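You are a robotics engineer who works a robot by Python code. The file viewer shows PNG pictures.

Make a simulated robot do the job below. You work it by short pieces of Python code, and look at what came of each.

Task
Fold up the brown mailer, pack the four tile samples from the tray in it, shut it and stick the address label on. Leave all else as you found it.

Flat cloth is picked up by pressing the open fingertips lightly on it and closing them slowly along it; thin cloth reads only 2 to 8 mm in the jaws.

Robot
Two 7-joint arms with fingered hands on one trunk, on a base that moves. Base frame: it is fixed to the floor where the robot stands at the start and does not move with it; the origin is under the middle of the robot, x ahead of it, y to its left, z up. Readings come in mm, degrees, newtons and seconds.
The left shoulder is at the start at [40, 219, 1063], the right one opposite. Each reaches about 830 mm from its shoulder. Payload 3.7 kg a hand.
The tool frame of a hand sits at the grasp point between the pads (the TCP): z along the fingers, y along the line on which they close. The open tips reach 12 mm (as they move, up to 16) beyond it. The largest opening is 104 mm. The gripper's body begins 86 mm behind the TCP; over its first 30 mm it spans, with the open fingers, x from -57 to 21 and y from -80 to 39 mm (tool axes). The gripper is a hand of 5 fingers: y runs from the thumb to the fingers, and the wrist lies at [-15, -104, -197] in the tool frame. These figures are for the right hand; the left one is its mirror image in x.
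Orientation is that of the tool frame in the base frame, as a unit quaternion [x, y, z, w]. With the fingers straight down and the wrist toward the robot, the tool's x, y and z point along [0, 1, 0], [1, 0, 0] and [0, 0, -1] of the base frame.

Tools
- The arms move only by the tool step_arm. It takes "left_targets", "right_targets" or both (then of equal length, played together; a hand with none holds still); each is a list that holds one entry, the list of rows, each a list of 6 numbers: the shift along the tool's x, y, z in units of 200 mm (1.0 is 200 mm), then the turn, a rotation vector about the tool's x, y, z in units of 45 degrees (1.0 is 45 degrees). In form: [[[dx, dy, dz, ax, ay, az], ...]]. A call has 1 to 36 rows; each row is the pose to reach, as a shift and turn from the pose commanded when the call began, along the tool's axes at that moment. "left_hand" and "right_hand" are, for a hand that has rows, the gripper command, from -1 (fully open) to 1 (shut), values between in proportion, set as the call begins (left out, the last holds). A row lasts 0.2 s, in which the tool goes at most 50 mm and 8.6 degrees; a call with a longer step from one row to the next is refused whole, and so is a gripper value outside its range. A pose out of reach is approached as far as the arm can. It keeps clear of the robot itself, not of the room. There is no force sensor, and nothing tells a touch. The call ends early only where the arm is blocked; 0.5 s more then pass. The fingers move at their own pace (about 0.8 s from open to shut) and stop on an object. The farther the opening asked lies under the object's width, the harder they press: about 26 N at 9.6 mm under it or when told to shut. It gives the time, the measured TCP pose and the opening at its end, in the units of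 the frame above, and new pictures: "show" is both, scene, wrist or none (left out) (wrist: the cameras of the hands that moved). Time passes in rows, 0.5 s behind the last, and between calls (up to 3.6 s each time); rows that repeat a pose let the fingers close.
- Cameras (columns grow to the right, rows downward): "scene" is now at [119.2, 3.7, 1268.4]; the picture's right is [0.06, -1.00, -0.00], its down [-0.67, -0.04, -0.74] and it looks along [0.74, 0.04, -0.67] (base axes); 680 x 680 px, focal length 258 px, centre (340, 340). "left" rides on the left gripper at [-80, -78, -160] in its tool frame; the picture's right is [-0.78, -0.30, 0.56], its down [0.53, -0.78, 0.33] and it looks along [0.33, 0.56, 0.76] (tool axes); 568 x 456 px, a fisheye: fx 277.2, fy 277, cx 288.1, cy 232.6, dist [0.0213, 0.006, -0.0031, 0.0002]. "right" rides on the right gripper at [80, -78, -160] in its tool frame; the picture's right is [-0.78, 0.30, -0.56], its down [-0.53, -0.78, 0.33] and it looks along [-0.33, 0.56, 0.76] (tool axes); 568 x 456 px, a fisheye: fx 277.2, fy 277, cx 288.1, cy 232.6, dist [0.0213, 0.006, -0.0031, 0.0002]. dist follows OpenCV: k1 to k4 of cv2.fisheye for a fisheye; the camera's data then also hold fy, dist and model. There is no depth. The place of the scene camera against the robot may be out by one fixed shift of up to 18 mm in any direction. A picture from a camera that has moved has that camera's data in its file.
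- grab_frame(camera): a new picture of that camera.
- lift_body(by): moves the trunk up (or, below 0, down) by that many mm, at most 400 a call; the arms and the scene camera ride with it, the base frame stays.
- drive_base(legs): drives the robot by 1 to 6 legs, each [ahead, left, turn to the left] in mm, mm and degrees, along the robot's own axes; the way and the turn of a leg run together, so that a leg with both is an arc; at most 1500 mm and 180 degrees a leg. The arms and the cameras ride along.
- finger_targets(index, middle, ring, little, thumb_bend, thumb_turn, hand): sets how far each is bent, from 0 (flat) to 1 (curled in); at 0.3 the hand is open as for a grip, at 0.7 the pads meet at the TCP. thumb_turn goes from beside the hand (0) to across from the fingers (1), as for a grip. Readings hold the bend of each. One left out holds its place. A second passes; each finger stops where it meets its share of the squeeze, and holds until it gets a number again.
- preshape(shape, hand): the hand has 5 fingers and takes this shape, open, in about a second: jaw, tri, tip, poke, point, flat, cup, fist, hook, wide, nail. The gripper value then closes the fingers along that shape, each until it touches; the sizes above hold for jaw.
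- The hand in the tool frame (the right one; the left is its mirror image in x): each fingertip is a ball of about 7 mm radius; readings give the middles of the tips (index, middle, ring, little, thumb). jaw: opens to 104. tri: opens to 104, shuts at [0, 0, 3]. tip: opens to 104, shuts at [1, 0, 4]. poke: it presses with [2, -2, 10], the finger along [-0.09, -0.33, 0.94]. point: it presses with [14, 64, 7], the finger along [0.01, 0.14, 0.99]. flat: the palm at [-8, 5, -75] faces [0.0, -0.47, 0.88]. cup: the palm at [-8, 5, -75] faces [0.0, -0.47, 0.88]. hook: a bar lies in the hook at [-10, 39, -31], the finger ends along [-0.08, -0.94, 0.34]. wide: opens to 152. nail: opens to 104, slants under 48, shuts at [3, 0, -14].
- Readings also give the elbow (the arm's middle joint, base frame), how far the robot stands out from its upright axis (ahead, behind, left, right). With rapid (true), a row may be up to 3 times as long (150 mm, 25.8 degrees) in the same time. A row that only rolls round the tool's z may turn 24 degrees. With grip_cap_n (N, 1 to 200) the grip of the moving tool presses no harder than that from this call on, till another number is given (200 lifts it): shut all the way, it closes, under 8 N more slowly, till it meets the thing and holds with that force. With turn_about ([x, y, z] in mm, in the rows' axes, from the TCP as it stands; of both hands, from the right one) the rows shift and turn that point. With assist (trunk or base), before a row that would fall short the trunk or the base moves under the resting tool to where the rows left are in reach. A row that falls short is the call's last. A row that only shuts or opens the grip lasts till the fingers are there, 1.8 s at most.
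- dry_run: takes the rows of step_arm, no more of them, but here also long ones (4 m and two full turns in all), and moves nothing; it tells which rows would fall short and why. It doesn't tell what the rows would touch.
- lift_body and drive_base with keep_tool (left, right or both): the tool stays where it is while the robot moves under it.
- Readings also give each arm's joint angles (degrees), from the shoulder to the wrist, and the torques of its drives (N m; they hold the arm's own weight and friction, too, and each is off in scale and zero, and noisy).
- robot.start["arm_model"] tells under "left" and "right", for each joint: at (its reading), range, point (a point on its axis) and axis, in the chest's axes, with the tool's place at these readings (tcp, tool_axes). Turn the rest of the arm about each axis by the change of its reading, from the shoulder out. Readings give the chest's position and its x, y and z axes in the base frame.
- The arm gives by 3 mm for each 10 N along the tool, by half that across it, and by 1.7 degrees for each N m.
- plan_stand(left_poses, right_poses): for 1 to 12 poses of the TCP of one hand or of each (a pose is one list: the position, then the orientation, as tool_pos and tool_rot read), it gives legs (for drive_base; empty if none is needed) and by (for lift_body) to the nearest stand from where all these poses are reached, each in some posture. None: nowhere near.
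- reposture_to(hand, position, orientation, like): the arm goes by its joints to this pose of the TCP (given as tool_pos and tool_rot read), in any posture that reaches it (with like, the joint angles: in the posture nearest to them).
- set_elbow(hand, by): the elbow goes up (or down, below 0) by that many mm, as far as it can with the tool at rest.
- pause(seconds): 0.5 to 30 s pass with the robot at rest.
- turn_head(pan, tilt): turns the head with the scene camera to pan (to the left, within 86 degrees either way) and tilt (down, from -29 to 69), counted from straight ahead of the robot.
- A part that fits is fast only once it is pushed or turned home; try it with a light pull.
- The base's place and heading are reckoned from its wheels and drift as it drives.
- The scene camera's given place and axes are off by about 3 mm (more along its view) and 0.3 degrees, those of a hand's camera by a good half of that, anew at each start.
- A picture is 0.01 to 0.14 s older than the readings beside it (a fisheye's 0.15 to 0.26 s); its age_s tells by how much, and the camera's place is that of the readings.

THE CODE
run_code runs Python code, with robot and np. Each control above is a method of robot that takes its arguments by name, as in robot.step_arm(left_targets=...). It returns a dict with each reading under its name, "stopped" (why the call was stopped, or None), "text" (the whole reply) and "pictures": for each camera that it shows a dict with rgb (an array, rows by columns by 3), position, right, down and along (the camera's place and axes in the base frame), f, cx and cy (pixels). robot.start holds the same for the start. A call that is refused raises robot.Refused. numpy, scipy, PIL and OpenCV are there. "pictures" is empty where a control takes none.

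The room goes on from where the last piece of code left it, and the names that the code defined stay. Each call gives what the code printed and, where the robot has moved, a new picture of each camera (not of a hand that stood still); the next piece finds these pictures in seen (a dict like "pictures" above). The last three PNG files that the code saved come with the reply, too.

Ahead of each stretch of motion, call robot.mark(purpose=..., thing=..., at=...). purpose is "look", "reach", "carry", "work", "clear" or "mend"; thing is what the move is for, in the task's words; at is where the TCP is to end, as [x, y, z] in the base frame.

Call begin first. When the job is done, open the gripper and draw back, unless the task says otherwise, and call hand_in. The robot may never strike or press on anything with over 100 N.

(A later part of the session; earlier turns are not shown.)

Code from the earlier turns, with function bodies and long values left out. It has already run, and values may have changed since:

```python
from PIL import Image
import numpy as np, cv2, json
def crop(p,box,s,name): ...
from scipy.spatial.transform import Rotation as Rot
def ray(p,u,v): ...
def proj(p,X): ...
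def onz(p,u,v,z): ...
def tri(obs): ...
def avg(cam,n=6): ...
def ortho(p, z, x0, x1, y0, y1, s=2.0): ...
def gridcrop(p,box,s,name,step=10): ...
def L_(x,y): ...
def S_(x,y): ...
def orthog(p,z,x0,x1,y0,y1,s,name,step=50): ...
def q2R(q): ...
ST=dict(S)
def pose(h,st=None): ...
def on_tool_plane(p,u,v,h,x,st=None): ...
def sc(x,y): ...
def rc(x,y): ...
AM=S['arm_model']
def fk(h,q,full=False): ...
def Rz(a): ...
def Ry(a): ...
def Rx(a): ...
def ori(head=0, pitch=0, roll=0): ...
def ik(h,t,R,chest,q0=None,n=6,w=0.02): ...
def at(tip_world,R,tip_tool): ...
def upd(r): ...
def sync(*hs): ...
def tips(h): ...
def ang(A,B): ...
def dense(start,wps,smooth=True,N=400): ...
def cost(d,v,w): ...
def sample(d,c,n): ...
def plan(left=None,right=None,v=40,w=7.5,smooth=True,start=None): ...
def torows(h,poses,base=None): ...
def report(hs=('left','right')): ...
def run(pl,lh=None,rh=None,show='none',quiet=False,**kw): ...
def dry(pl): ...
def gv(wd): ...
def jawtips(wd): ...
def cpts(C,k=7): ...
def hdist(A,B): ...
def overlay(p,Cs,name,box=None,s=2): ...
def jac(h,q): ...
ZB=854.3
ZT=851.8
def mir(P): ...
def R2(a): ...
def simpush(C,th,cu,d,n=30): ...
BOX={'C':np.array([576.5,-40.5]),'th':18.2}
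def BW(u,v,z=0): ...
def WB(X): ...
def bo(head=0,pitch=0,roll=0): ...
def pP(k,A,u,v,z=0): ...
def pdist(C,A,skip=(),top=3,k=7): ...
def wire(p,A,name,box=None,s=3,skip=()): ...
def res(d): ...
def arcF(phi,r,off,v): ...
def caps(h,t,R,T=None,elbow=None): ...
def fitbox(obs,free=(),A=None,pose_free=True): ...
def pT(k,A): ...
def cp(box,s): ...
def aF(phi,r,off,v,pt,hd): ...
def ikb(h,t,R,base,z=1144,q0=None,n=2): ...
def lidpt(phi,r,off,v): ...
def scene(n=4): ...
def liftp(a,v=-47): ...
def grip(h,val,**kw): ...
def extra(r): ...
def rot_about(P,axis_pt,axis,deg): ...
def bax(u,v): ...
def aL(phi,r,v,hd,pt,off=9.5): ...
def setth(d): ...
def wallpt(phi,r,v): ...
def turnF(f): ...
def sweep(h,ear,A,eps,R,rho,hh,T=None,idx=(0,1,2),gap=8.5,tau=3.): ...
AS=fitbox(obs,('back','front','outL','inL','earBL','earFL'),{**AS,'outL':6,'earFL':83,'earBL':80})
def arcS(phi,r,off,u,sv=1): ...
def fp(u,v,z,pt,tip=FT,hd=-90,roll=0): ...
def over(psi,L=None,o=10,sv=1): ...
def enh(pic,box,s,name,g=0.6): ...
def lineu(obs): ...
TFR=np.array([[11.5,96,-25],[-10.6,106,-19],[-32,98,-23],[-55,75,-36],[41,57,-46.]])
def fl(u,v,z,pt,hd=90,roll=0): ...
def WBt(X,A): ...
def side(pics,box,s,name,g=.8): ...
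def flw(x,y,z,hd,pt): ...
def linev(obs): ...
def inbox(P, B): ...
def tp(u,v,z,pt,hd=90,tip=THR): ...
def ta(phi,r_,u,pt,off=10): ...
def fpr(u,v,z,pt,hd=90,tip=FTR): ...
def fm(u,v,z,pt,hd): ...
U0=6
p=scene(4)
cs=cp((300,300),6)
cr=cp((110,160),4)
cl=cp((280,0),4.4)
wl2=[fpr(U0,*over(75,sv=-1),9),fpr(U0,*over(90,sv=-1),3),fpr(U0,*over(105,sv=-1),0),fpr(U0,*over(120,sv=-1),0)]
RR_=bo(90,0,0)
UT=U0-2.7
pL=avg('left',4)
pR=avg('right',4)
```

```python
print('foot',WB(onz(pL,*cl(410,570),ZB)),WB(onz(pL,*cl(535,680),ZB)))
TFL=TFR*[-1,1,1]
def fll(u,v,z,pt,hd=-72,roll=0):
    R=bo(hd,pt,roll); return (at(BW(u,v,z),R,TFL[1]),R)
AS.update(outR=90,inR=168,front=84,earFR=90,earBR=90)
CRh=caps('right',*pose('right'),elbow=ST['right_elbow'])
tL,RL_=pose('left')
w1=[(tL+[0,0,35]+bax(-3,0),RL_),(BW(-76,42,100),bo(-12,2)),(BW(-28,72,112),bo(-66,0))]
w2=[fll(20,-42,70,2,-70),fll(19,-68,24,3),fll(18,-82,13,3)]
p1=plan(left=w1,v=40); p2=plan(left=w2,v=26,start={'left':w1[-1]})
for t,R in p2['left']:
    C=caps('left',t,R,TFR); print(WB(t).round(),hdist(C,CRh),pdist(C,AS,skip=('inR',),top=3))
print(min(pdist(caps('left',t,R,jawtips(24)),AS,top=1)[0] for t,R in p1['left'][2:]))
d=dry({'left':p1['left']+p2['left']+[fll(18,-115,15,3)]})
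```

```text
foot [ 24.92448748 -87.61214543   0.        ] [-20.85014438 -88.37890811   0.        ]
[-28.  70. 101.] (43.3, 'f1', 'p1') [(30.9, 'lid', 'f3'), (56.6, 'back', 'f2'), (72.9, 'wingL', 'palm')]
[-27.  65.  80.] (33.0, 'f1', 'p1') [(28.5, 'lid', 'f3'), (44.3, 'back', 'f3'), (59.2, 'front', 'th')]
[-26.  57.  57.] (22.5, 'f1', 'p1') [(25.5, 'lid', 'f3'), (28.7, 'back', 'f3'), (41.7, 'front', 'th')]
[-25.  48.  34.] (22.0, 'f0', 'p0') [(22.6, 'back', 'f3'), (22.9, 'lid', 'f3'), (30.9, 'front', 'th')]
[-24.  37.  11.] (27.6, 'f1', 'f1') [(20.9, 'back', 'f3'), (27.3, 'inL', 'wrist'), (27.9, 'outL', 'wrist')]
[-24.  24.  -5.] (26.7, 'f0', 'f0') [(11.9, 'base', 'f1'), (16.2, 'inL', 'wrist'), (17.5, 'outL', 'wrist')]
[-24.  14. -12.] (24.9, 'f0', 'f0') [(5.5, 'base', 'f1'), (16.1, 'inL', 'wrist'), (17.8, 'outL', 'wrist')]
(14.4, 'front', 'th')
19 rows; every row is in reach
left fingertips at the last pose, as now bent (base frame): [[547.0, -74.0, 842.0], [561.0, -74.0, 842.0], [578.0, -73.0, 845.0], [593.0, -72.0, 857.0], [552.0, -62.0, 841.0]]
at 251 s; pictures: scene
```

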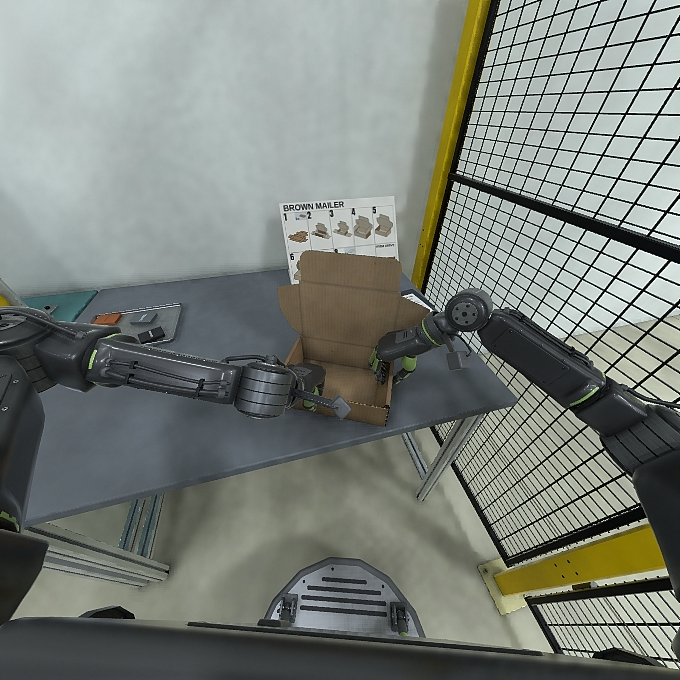

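```python
w2=[fll(20,-42,70,1,-70),fll(19,-66,24,1),fll(18,-79,13,1)]
p2=plan(left=w2,v=26,start={'left':w1[-1]})
robot.mark(purpose='reach',thing='foot of the right inner side wall',at=[float(x) for x in w2[-1][0]])
r=run(p1,lh=gv(24))
r=upd(robot.preshape(shape='flat',hand='left'))
p0=scene(3); report(['right'])
wire(p0,AS,'s0.png',box=(230,230,490,460),s=4)
pL=avg('left',4); wire(pL,AS,'l.png',s=2)
```

```text
left tcp [578.8  17.3 965.8] err [-0.6  1.4 -0.5] 0.4 deg w 24.0 q [97, 47, -95, 100, 111, -55, -28] elb [ 438.  374. 1171.]
   tips tool [[-5.1, 19.1, 3.0], [11.2, 18.6, 4.8], [27.7, 18.9, 0.2], [41.3, 21.7, -12.2], [0.8, -20.2, 2.8]] tq [11.54, 0.11, 7.59, -1.9, 0.36, 0.18, -0.1]
right tcp [ 546.  -169.3  909.8] err [2.2 2.  5.5] 0.4 deg w 16.6 q [63, 37, -59, 98, 88, -72, -28] elb [ 296. -446. 1033.]
   tips tool [[6.9, 14.0, 3.4], [-10.6, 15.8, 3.3], [-25.9, 14.1, 0.2], [-41.9, 13.6, -11.9], [-0.2, -10.1, 1.1]] tq [9.07, 2.88, 3.09, 1.96, -0.02, -0.66, -0.06]
at 255 s; pictures: scene, left, s0.png, l.png
```

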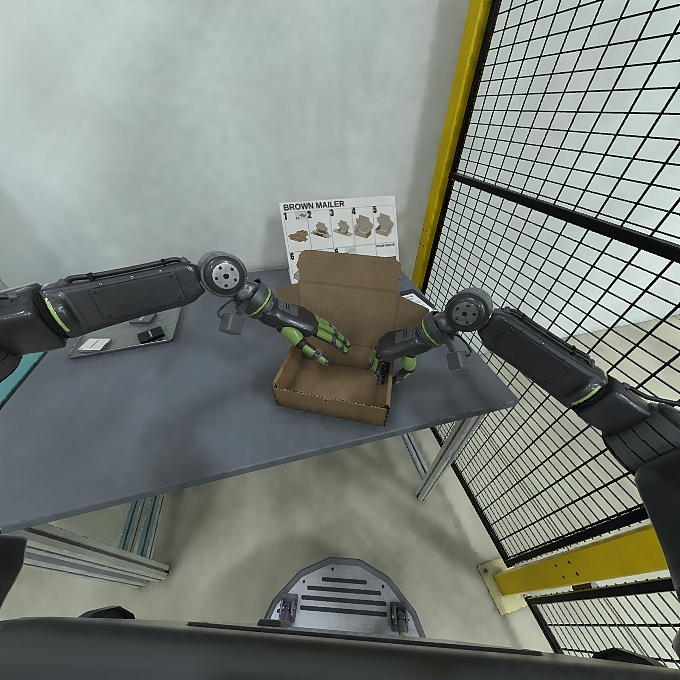

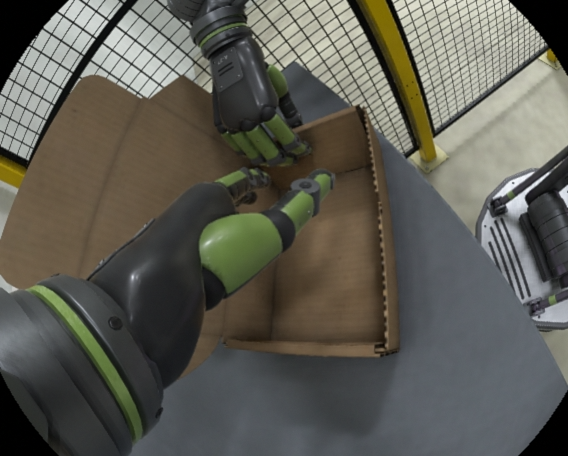

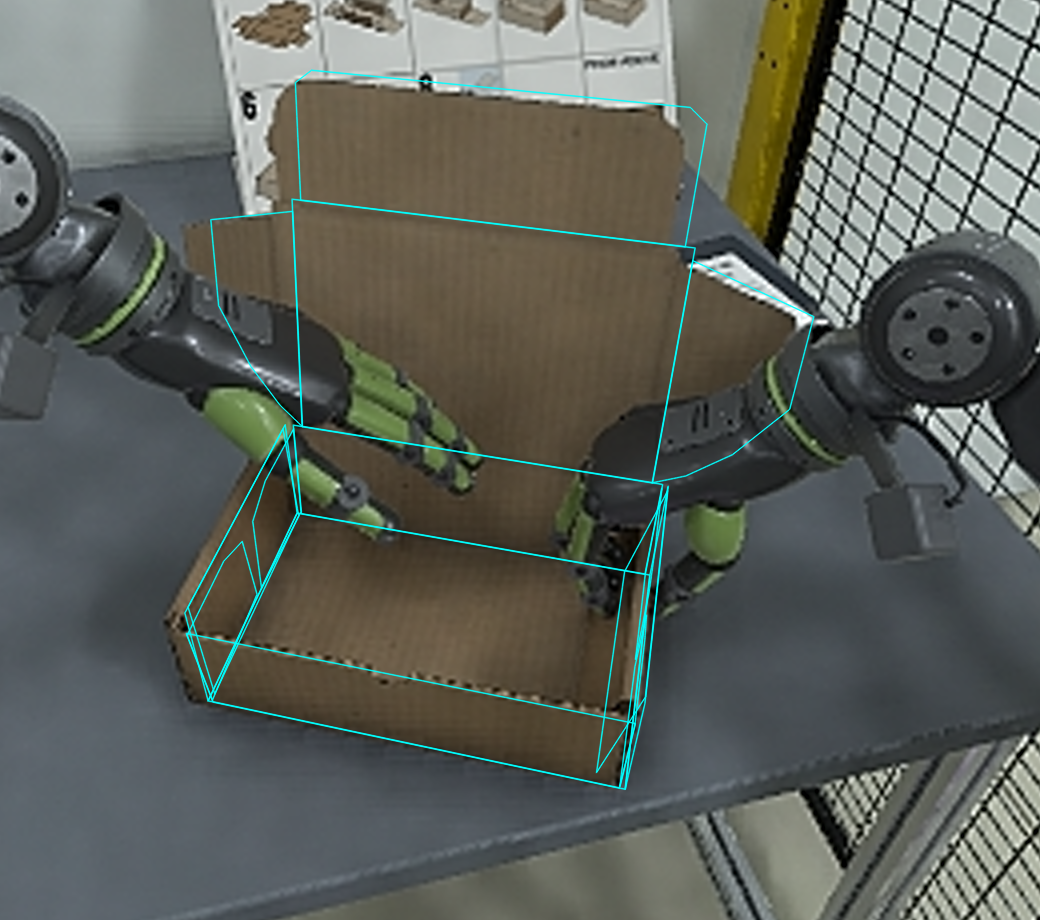

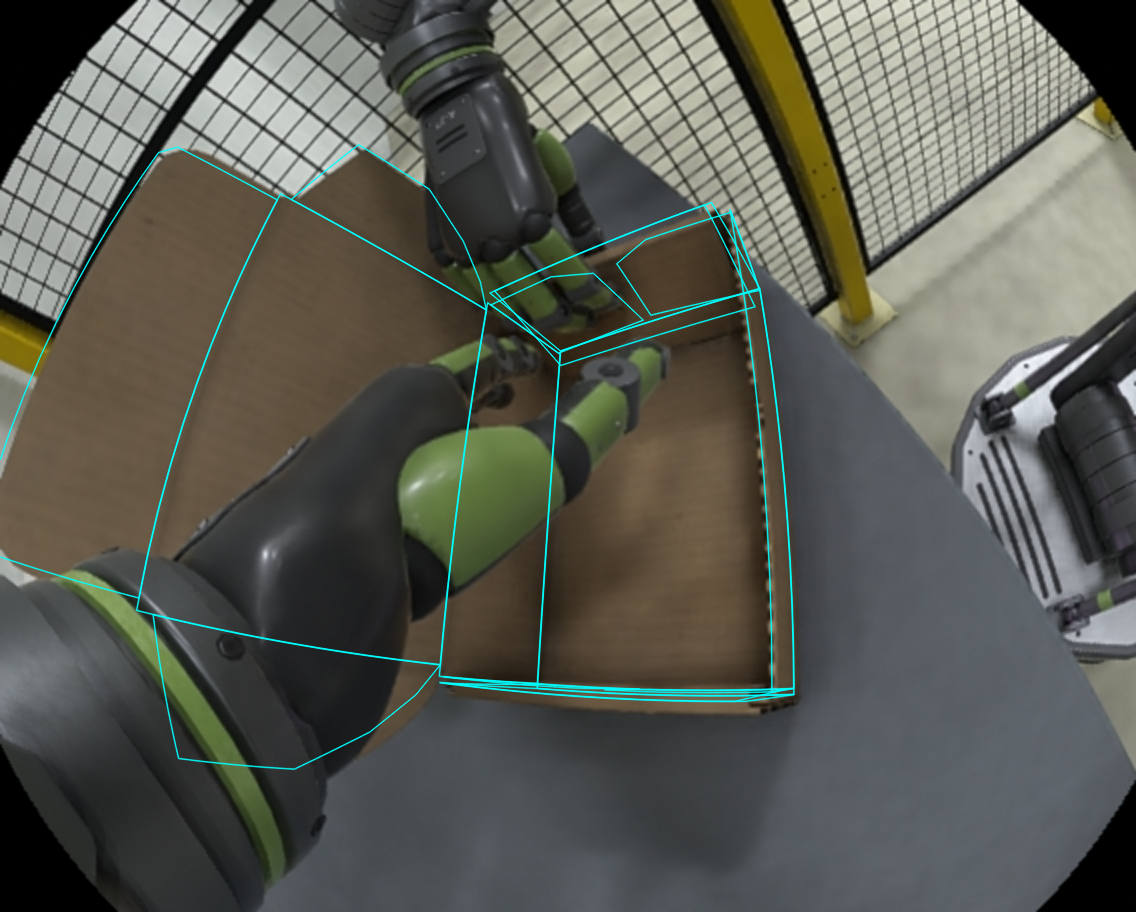

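```python
BOX['C']=BOX['C']+bax(0,2.5)[:2]
w2=[fll(20,-42,70,1,-70),fll(19,-64,24,1),fll(18,-78,13,1)]
r=run(plan(left=w2,v=26)); print(WB(tips('left')).round(1))
w3=[fll(18,-86,13,1),fll(18,-106,14.5,1)]
robot.mark(purpose='work',thing='right inner side wall of the mailer',at=[float(x) for x in w3[-1][0]])
r=run(plan(left=w3,v=6)); report(['right'])
print(WB(tips('left')).round(1)); print(WB(tips('right')).round(1))
p=scene(4); wire(p,AS,'s.png',box=(250,290,450,450),s=5)
pL=avg('left',4); enh(pL,(150,20,450,300),4,'l.png',g=.8)
pR=avg('right',4); enh(pR,(110,100,410,380),4,'r.png',g=.8)
```

```text
left tcp [565.  -32.5 847.4] err [-0.1 -0.1  0.9] 0.3 deg w 96.0 q [84, 38, -100, 95, 104, -44, -35] elb [ 457.  333. 1112.]
   tips tool [[-12.3, 96.6, -23.9], [10.5, 108.9, -20.9], [33.0, 97.5, -23.3], [55.8, 76.4, -37.3], [-40.6, 55.5, -47.4]] tq [11.87, 0.79, 7.66, -1.1, 0.44, 0.21, -0.09]
[[ -6.5 -76.2  18.3]
 [ 19.  -80.9  15.5]
 [ 36.8 -63.   17.8]
 [ 51.8 -35.6  31.6]
 [-46.4 -45.7  41.2]]
left tcp [557.2 -56.7 849.5] err [1.8 2.  1.5] 1.4 deg w 96.0 q [84, 35, -100, 96, 103, -41, -30] elb [ 466.  316. 1112.]
   tips tool [[-10.7, 96.4, -23.3], [11.5, 103.0, -16.5], [33.0, 97.5, -23.3], [55.8, 76.4, -37.3], [-40.6, 55.5, -47.4]] tq [10.95, -2.98, 6.62, 1.29, 0.7, 0.38, -0.17]
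right tcp [ 546.5 -169.9  909.2] err [2.7 1.4 4.9] 0.3 deg w 16.2 q [63, 37, -59, 98, 87, -73, -28] elb [ 297. -449. 1036.]
   tips tool [[5.9, 11.3, 1.3], [-11.0, 12.9, 1.8], [-27.1, 10.8, -2.5], [-41.9, 13.6, -11.9], [1.2, -9.9, 1.4]] tq [8.74, 0.34, 3.03, 3.18, 0.11, 1.16, 0.05]
[[  -2.9 -100.1   22. ]
 [  20.3  -99.4   15.4]
 [  38.8  -87.1   21.9]
 [  53.4  -59.2   35. ]
 [ -44.6  -70.3   44.7]]
[[  -0.5 -104.9   53.6]
 [  16.4 -103.4   53.2]
 [  32.5 -105.5   57.5]
 [  47.2 -102.8   67. ]
 [   4.1 -126.1   53.5]]
at 260 s; pictures: scene, right, left, s.png, l.png, r.png
```

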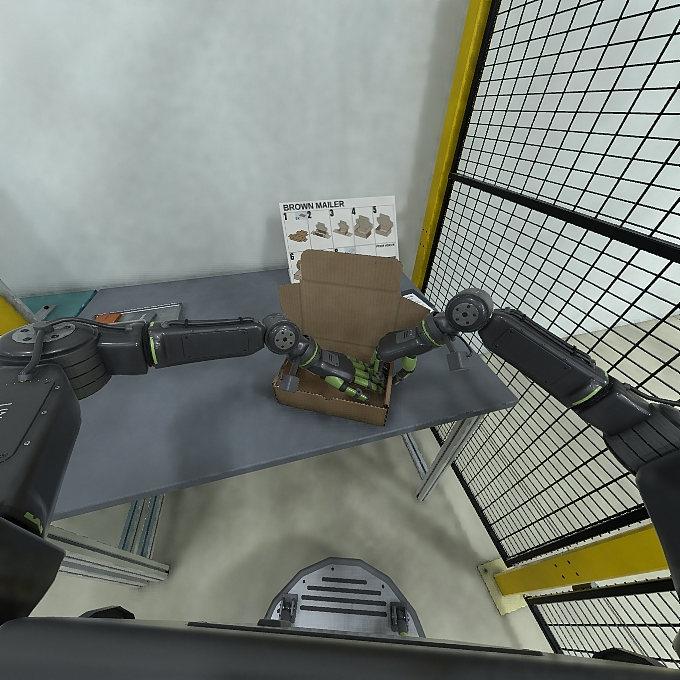

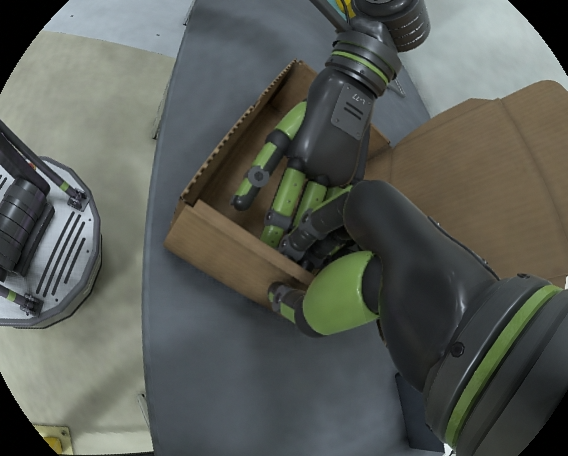

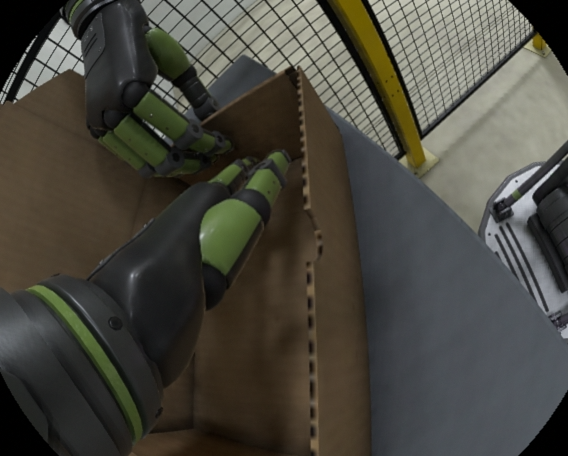

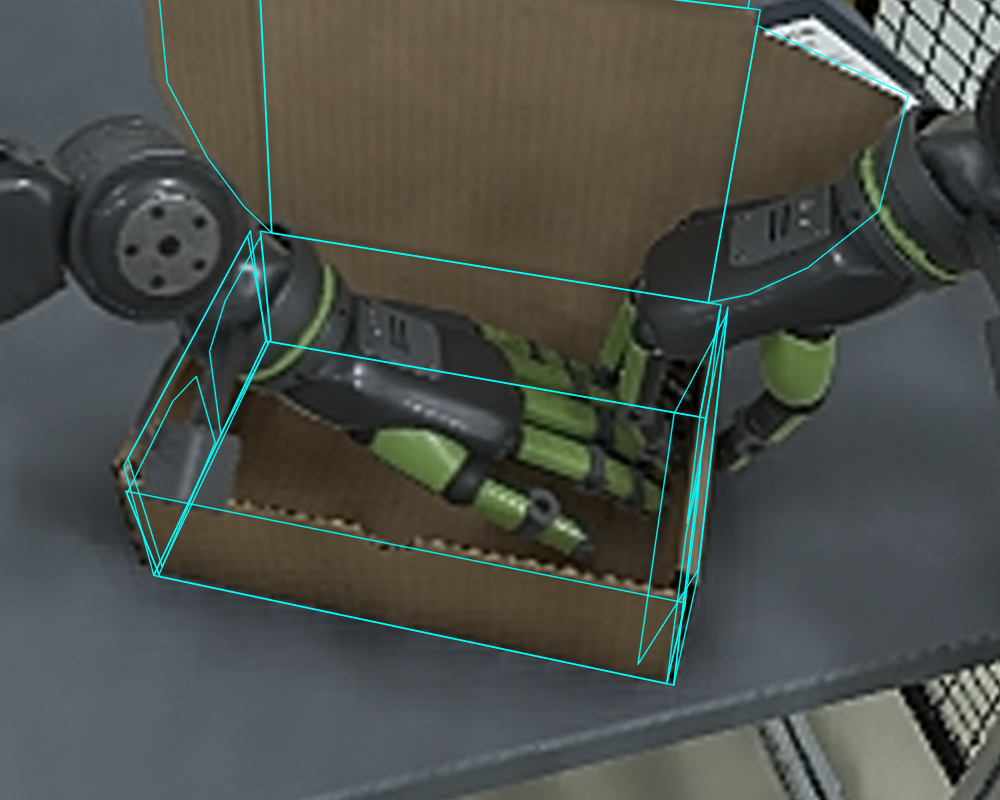

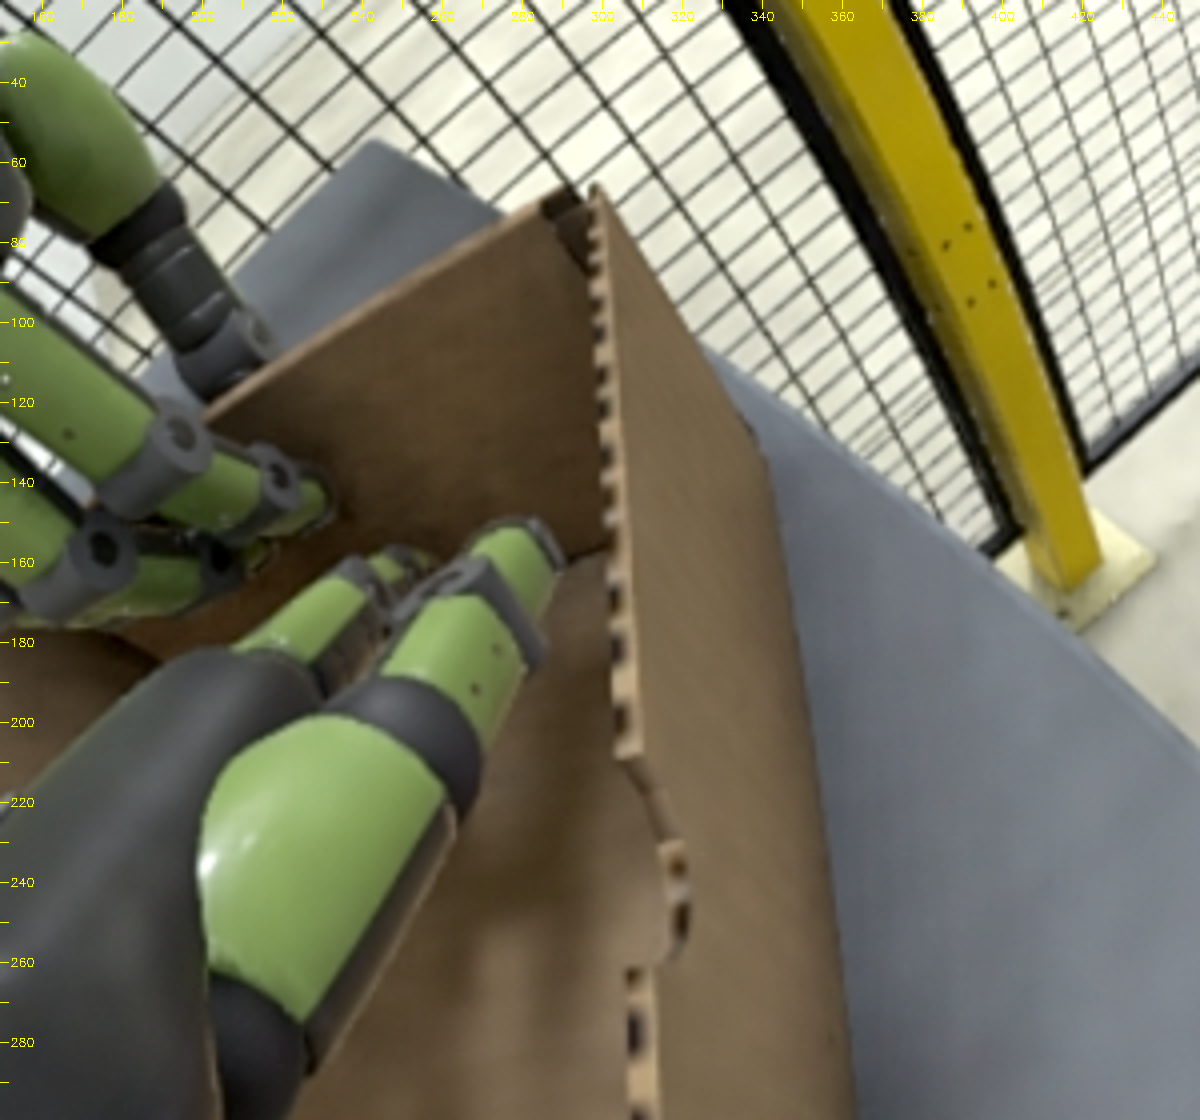

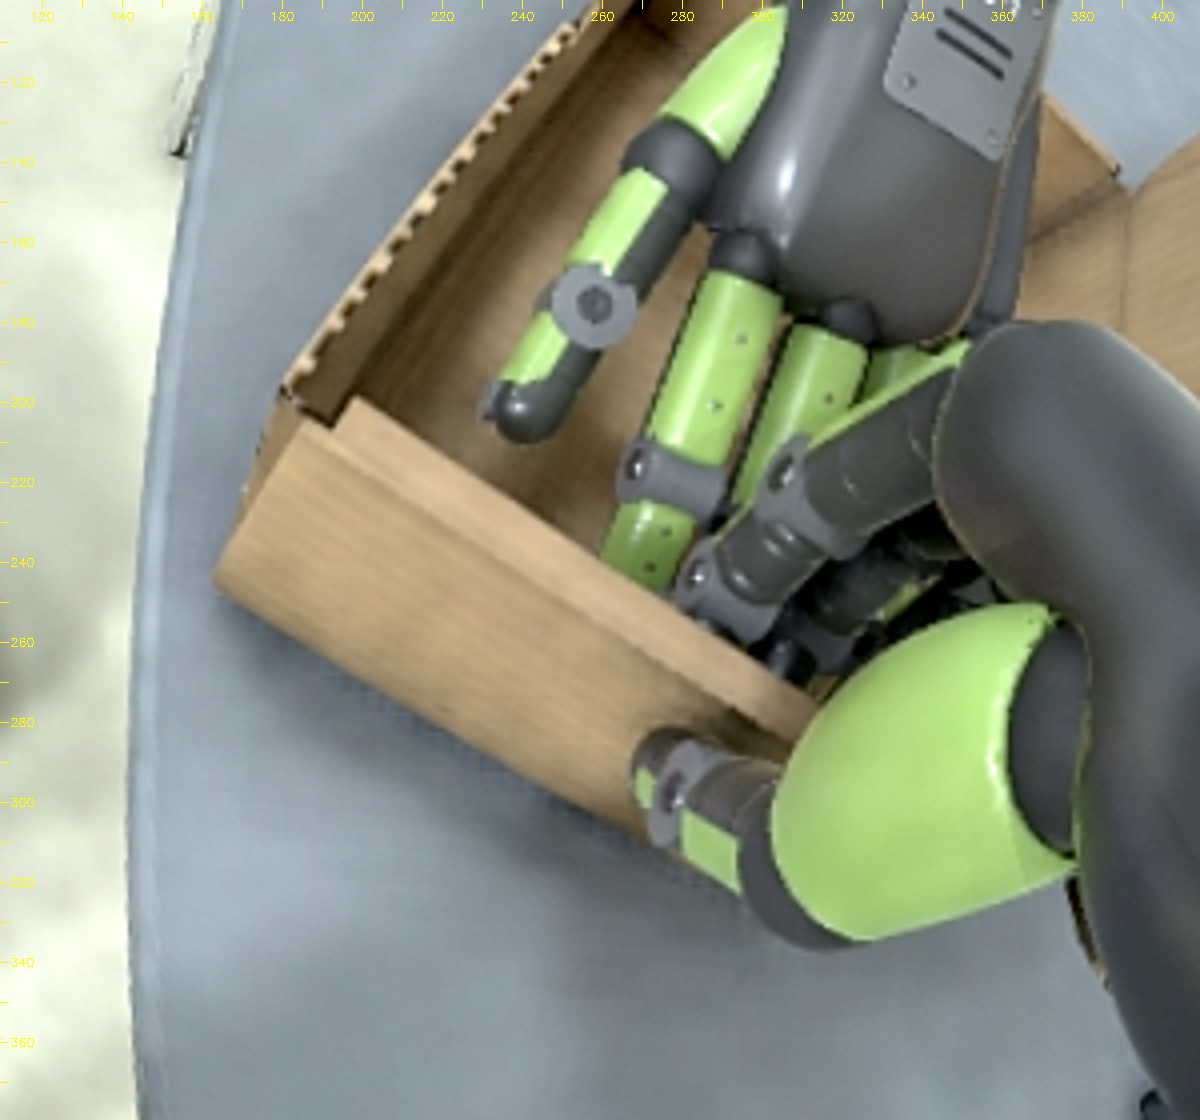

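```python
r=run(plan(left=[fll(18,-114,14,1)],v=4)); report(['right'])
print(WB(tips('left')).round(1)); print(WB(tips('right')).round(1))
pL=avg('left',4); enh(pL,(150,20,450,300),4,'l.png',g=.8)
pR=avg('right',4); enh(pR,(140,170,320,340),6,'r.png',g=.8)
```

```text
left tcp [553.3 -62.4 848.4] err [0.6 3.8 0.9] 1.2 deg w 0.1 q [84, 34, -101, 95, 102, -41, -28] elb [ 468.  312. 1112.]
   tips tool [[-10.7, 96.4, -23.3], [10.5, 104.0, -16.8], [33.0, 97.5, -23.3], [55.8, 76.4, -37.3], [-40.6, 55.5, -47.4]] tq [11.3, -3.78, 7.93, 1.69, 0.92, 1.18, -0.15]
right tcp [ 545.8 -170.8  907.4] err [2.  0.5 3.1] 0.2 deg w 10.1 q [63, 38, -59, 98, 87, -73, -28] elb [ 295. -448. 1036.]
   tips tool [[6.7, 8.1, 3.4], [-10.6, 10.0, 2.5], [-27.4, 14.2, 0.3], [-42.0, 10.4, -12.4], [-0.5, -11.8, 3.0]] tq [9.72, -0.3, 4.11, 3.09, 0.34, 1.64, -0.1]
[[  -4.2 -107.    19.9]
 [  18.4 -107.4   13.6]
 [  37.5  -93.7   19.8]
 [  52.1  -66.    33.2]
 [ -45.9  -77.5   43.1]]
[[  -1.7 -109.2   49.7]
 [  15.6 -107.4   50.6]
 [  32.4 -103.2   52.8]
 [  47.  -107.    65.6]
 [   5.5 -129.1   50.1]]
at 261 s; pictures: scene, left, l.png, r.png
```

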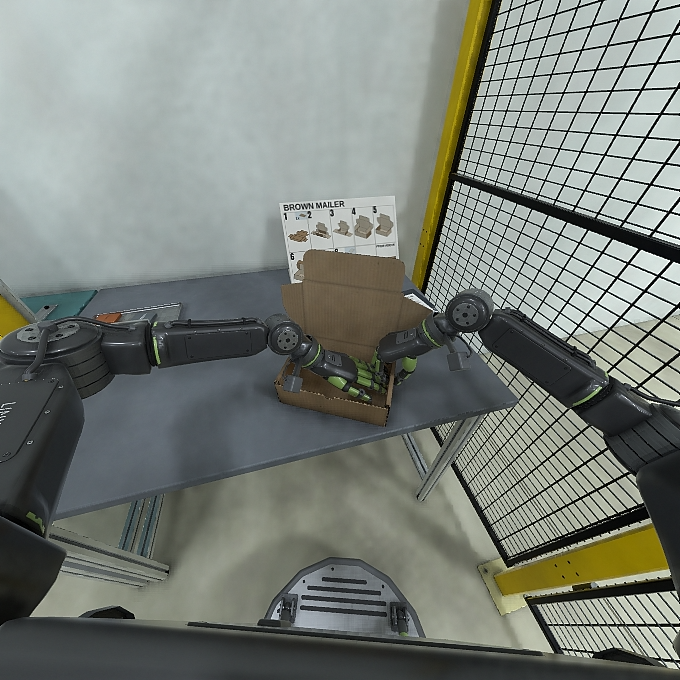

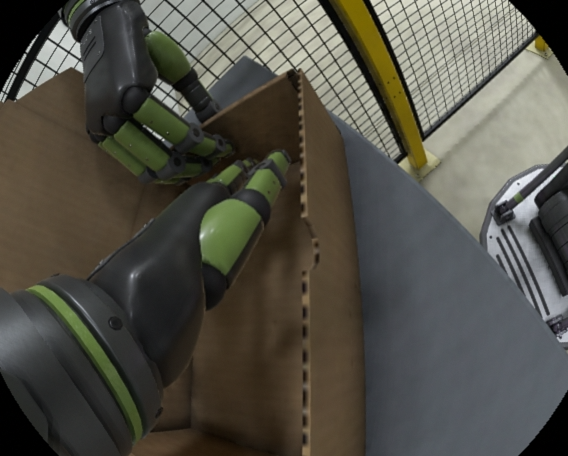

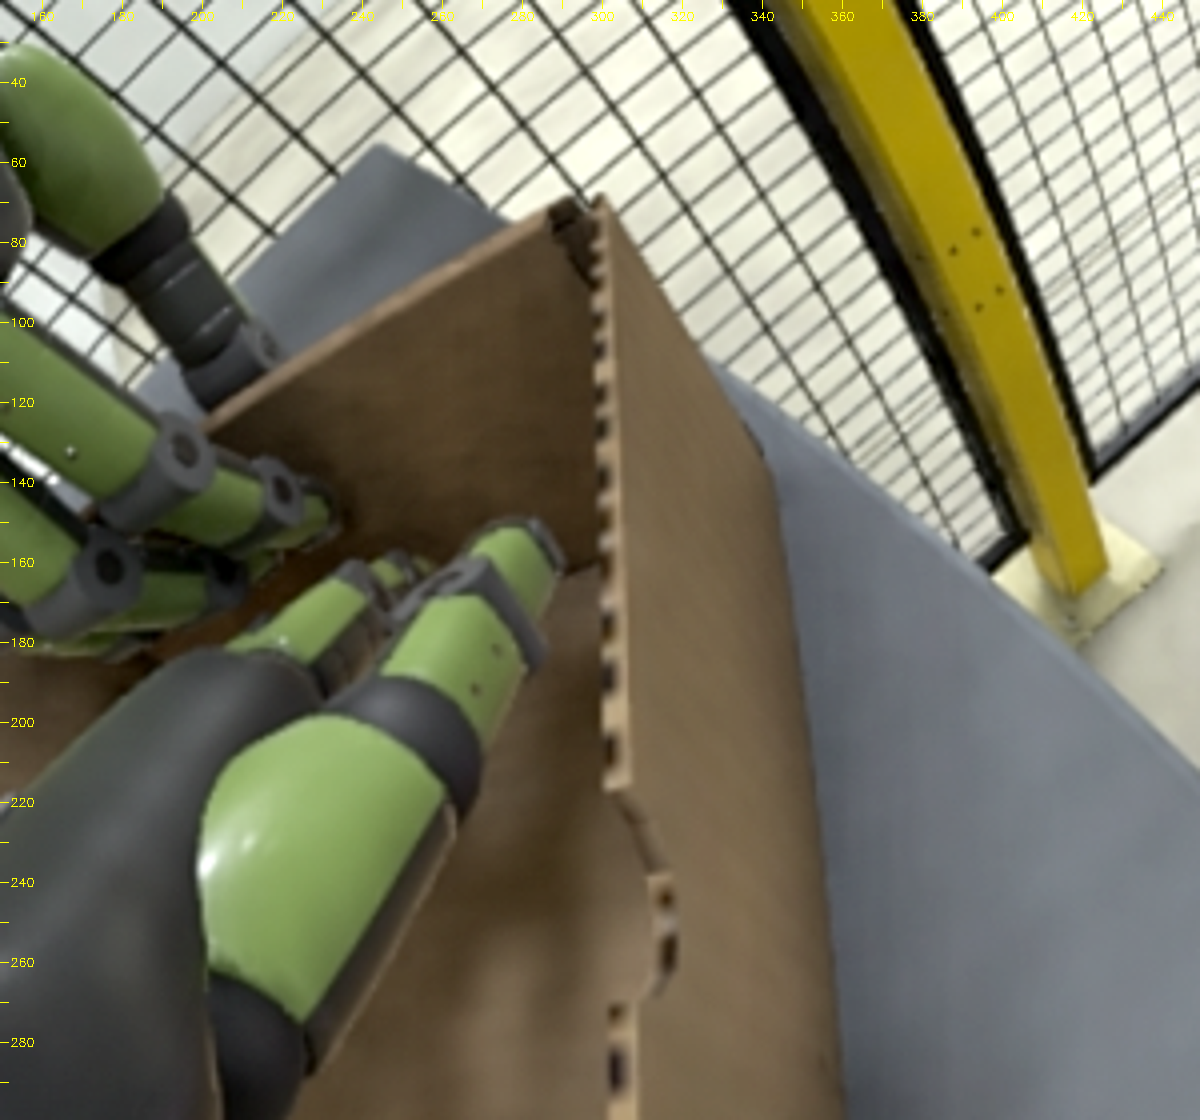

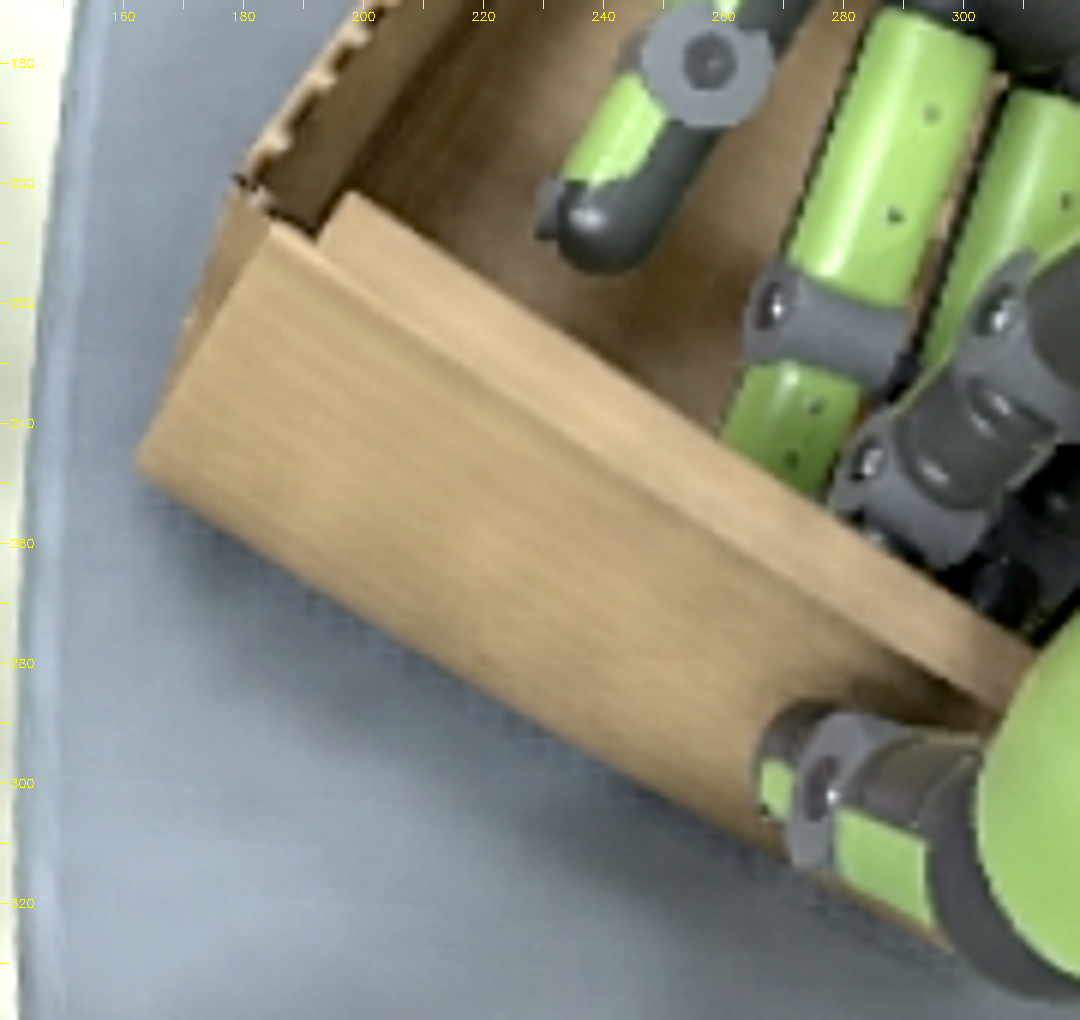

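```python
gridcrop(p0,(55,285,205,375),8,'t.png')
for nm,px in [('orange',(104,319.5)),('grey',(143,318)),('white',(94,345)),('black',(151,333.5))]: print(nm,onz(p0,*px,865).round())
print(ST['stands out'],ST['chest position'],ST['trunk travel left (down, up)'])
print(AM['left']['point'][0],AM['left']['point'][1])
```

```text
orange [922. 636. 865.]
grey [916. 519. 865.]
white [801. 600. 865.]
black [834. 463. 865.]
[540.0, 355.0, 451.0, 476.0] [94.8, -7.0, 1144.7] [-382.0, 90.0]
[38.0, 152.1, 0.4] [38.0, 220.7, 0.3]
at 261 s; pictures: t.png
```

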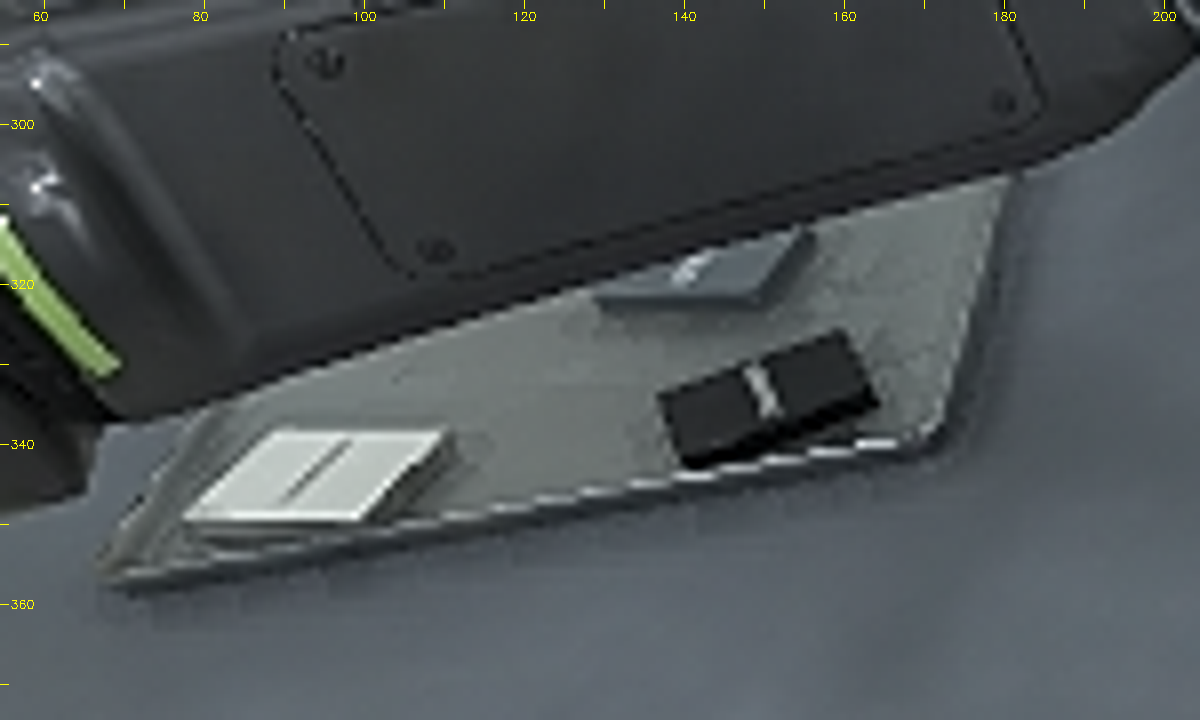

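```python
ct=cp((55,285),8)
for nm,pts in [('white',[(183,519),(355,521),(447,430),(283,430)]),('black',[(683,450),(880,388),(840,328),(657,396)])]:
    P=np.array([onz(p0,*ct(*q_),866) for q_ in pts]); E=np.roll(P,-1,0)-P
    print(nm,P.mean(0).round(),np.linalg.norm(E,axis=1).round(),np.degrees(np.arctan2(E[:,1],E[:,0])).round())
P=np.array([onz(p0,*ct(*q_),866) for q_ in [(592,296),(748,293),(808,228)]]); E=P[1:]-P[:-1]; print('grey',np.linalg.norm(E,axis=1).round(),np.degrees(np.arctan2(E[:,1],E[:,0])).round())
print([onz(p0,*ct(*q_),866).round() for q_ in [(100,575),(930,438),(1010,180)]])
def reach(h,t,R,b,z=1144):
    q,e,mg,el,wr=ikb(h,t,R,b,z=z,n=3); return round(e,1),int(q[3]),int(mg)
for b in [(230,100,10),(250,150,10),(230,200,5),(240,250,0),(220,220,15)]:
    out=[reach('left',np.array(x+(862,),float),ori(hd,0),b,z=1110) for x,hd in [((922,636),10),((916,519),-10),((801,600),-10),((834,463),20)]]
    print(b,out,reach('right',np.array([750,-295,925.]),ori(-10,60),b,z=1110))
```

```text
white [805. 601. 866.] [59. 46. 58. 46.] [-98.  -8.  83. 171.]
black [834. 465. 866.] [62. 48. 61. 39.] [ -64.   36.  124. -145.]
grey [59. 42.] [-95.  -8.]
[array([761., 644., 866.]), array([799., 396., 866.]), array([963., 421., 866.])]
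(230, 100, 10) [(np.float64(39.8), 7, 5), (np.float64(14.4), 7, 5), (np.float64(0.0), 51, 49), (np.float64(0.0), 71, 43)] (np.float64(0.0), 122, 21)
(250, 150, 10) [(np.float64(10.5), 7, 5), (np.float64(0.0), 33, 31), (np.float64(0.0), 69, 55), (np.float64(0.0), 81, 38)] (np.float64(0.0), 119, 24)
(230, 200, 5) [(np.float64(0.1), 20, 18), (np.float64(0.0), 42, 40), (np.float64(0.0), 77, 53), (np.float64(0.1), 82, 35)] (np.float64(0.0), 107, 36)
(240, 250, 0) [(np.float64(0.0), 52, 50), (np.float64(0.0), 60, 53), (np.float64(0.0), 91, 52), (np.float64(0.1), 90, 32)] (np.float64(0.0), 97, 46)
(220, 220, 15) [(np.float64(26.7), 7, 5), (np.float64(11.9), 7, 5), (np.float64(0.0), 64, 55), (np.float64(0.0), 65, 38)] (np.float64(0.0), 105, 38)
at 261 s; pictures: none, as the robot has not moved
```

```python
def PQ(t,R): return [float(x) for x in t]+[float(x) for x in Rot.from_matrix(R).as_quat()]
LP=[PQ(np.array(x+(864,),float),ori(hd,0)) for x,hd in [((922,636),-5),((916,519),-8),((805,601),-8),((834,465),32)]]+[PQ([690,100,870],ori(-3,0))]
try:
    r=robot.plan_stand(left_poses=LP,right_poses=[PQ([750,-295,925],ori(-10,60))]); print(r['text'][:800])
except Exception as e: print(e)
try:
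    r=robot.plan_stand(left_poses=LP); print(r['text'][:800])
except Exception as e: print(e)
Image.fromarray(avg('right',2)['rgb']).resize((1136,912),Image.BICUBIC).save('r.png')
```

```text
legs: [[225.0, 225.0, 0.0]]
by: 0.0
legs: [[225.0, 225.0, 0.0]]
by: 0.0
at 261 s; pictures: scene, r.png
```

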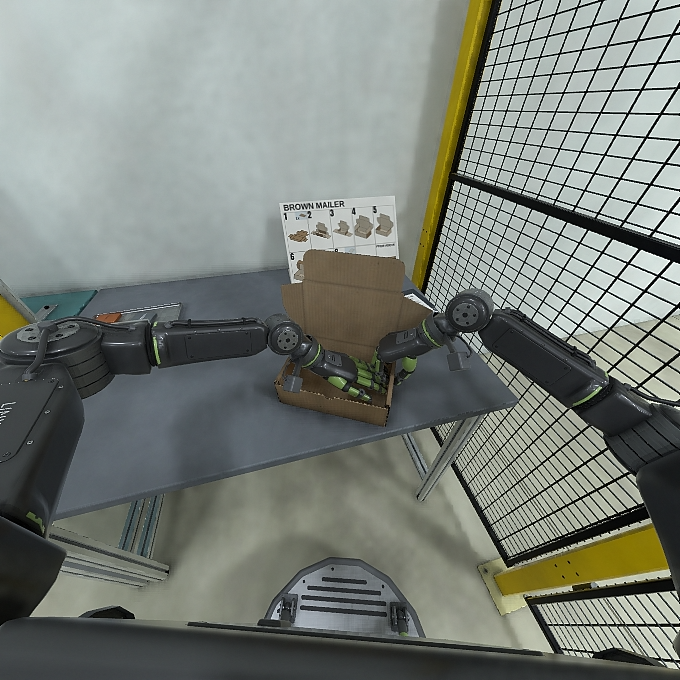

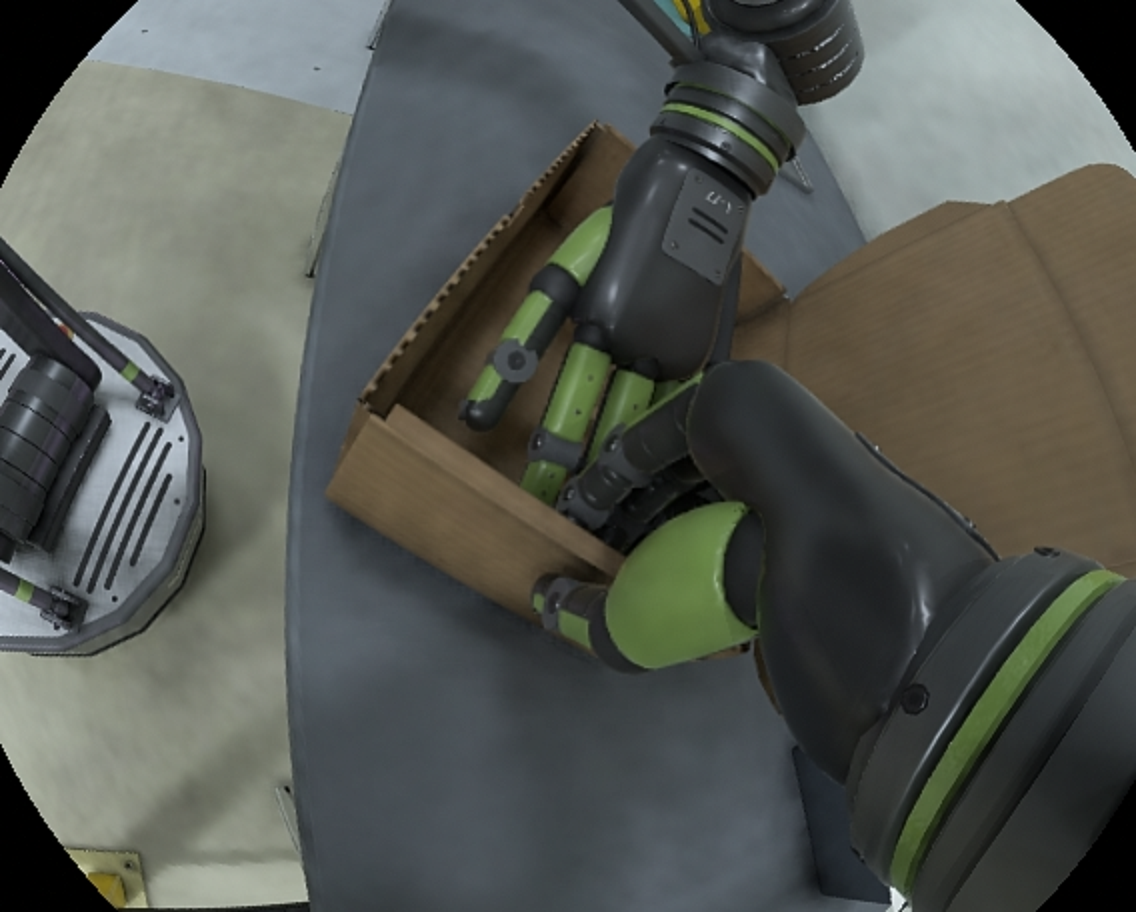

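```python
import inspect
print(BOX, AS)
report()
```

```text
{'C': array([581.67721051, -58.97423423]), 'th': -20.225868237882196} {'back': 86, 'lid': -5, 'front': 84, 'earBR': 90, 'earBL': 90, 'earFR': 90, 'earFL': 90, 'wingR': 2.5181399148687276, 'wingL': -21.13991273287478, 'tuck': 0.7759438734186602, 'tilt': 0, 'outL': 90, 'inL': 178, 'outR': 90, 'inR': 168}
left tcp [553.3 -62.4 848.4] err [0.6 3.8 0.9] 1.2 deg w 0.1 q [84, 34, -101, 95, 102, -41, -28] elb [ 468.  312. 1112.]
   tips tool [[-10.7, 96.4, -23.3], [10.5, 104.0, -16.8], [33.0, 97.5, -23.3], [55.8, 76.4, -37.3], [-40.6, 55.5, -47.4]] tq [11.3, -3.78, 7.93, 1.69, 0.92, 1.18, -0.15]
right tcp [ 545.8 -170.8  907.4] err [2.  0.5 3.1] 0.2 deg w 10.1 q [63, 38, -59, 98, 87, -73, -28] elb [ 295. -448. 1036.]
   tips tool [[6.7, 8.1, 3.4], [-10.6, 10.0, 2.5], [-27.4, 14.2, 0.3], [-42.0, 10.4, -12.4], [-0.5, -11.8, 3.0]] tq [9.72, -0.3, 4.11, 3.09, 0.34, 1.64, -0.1]
at 261 s; pictures: none, as the robot has not moved
```

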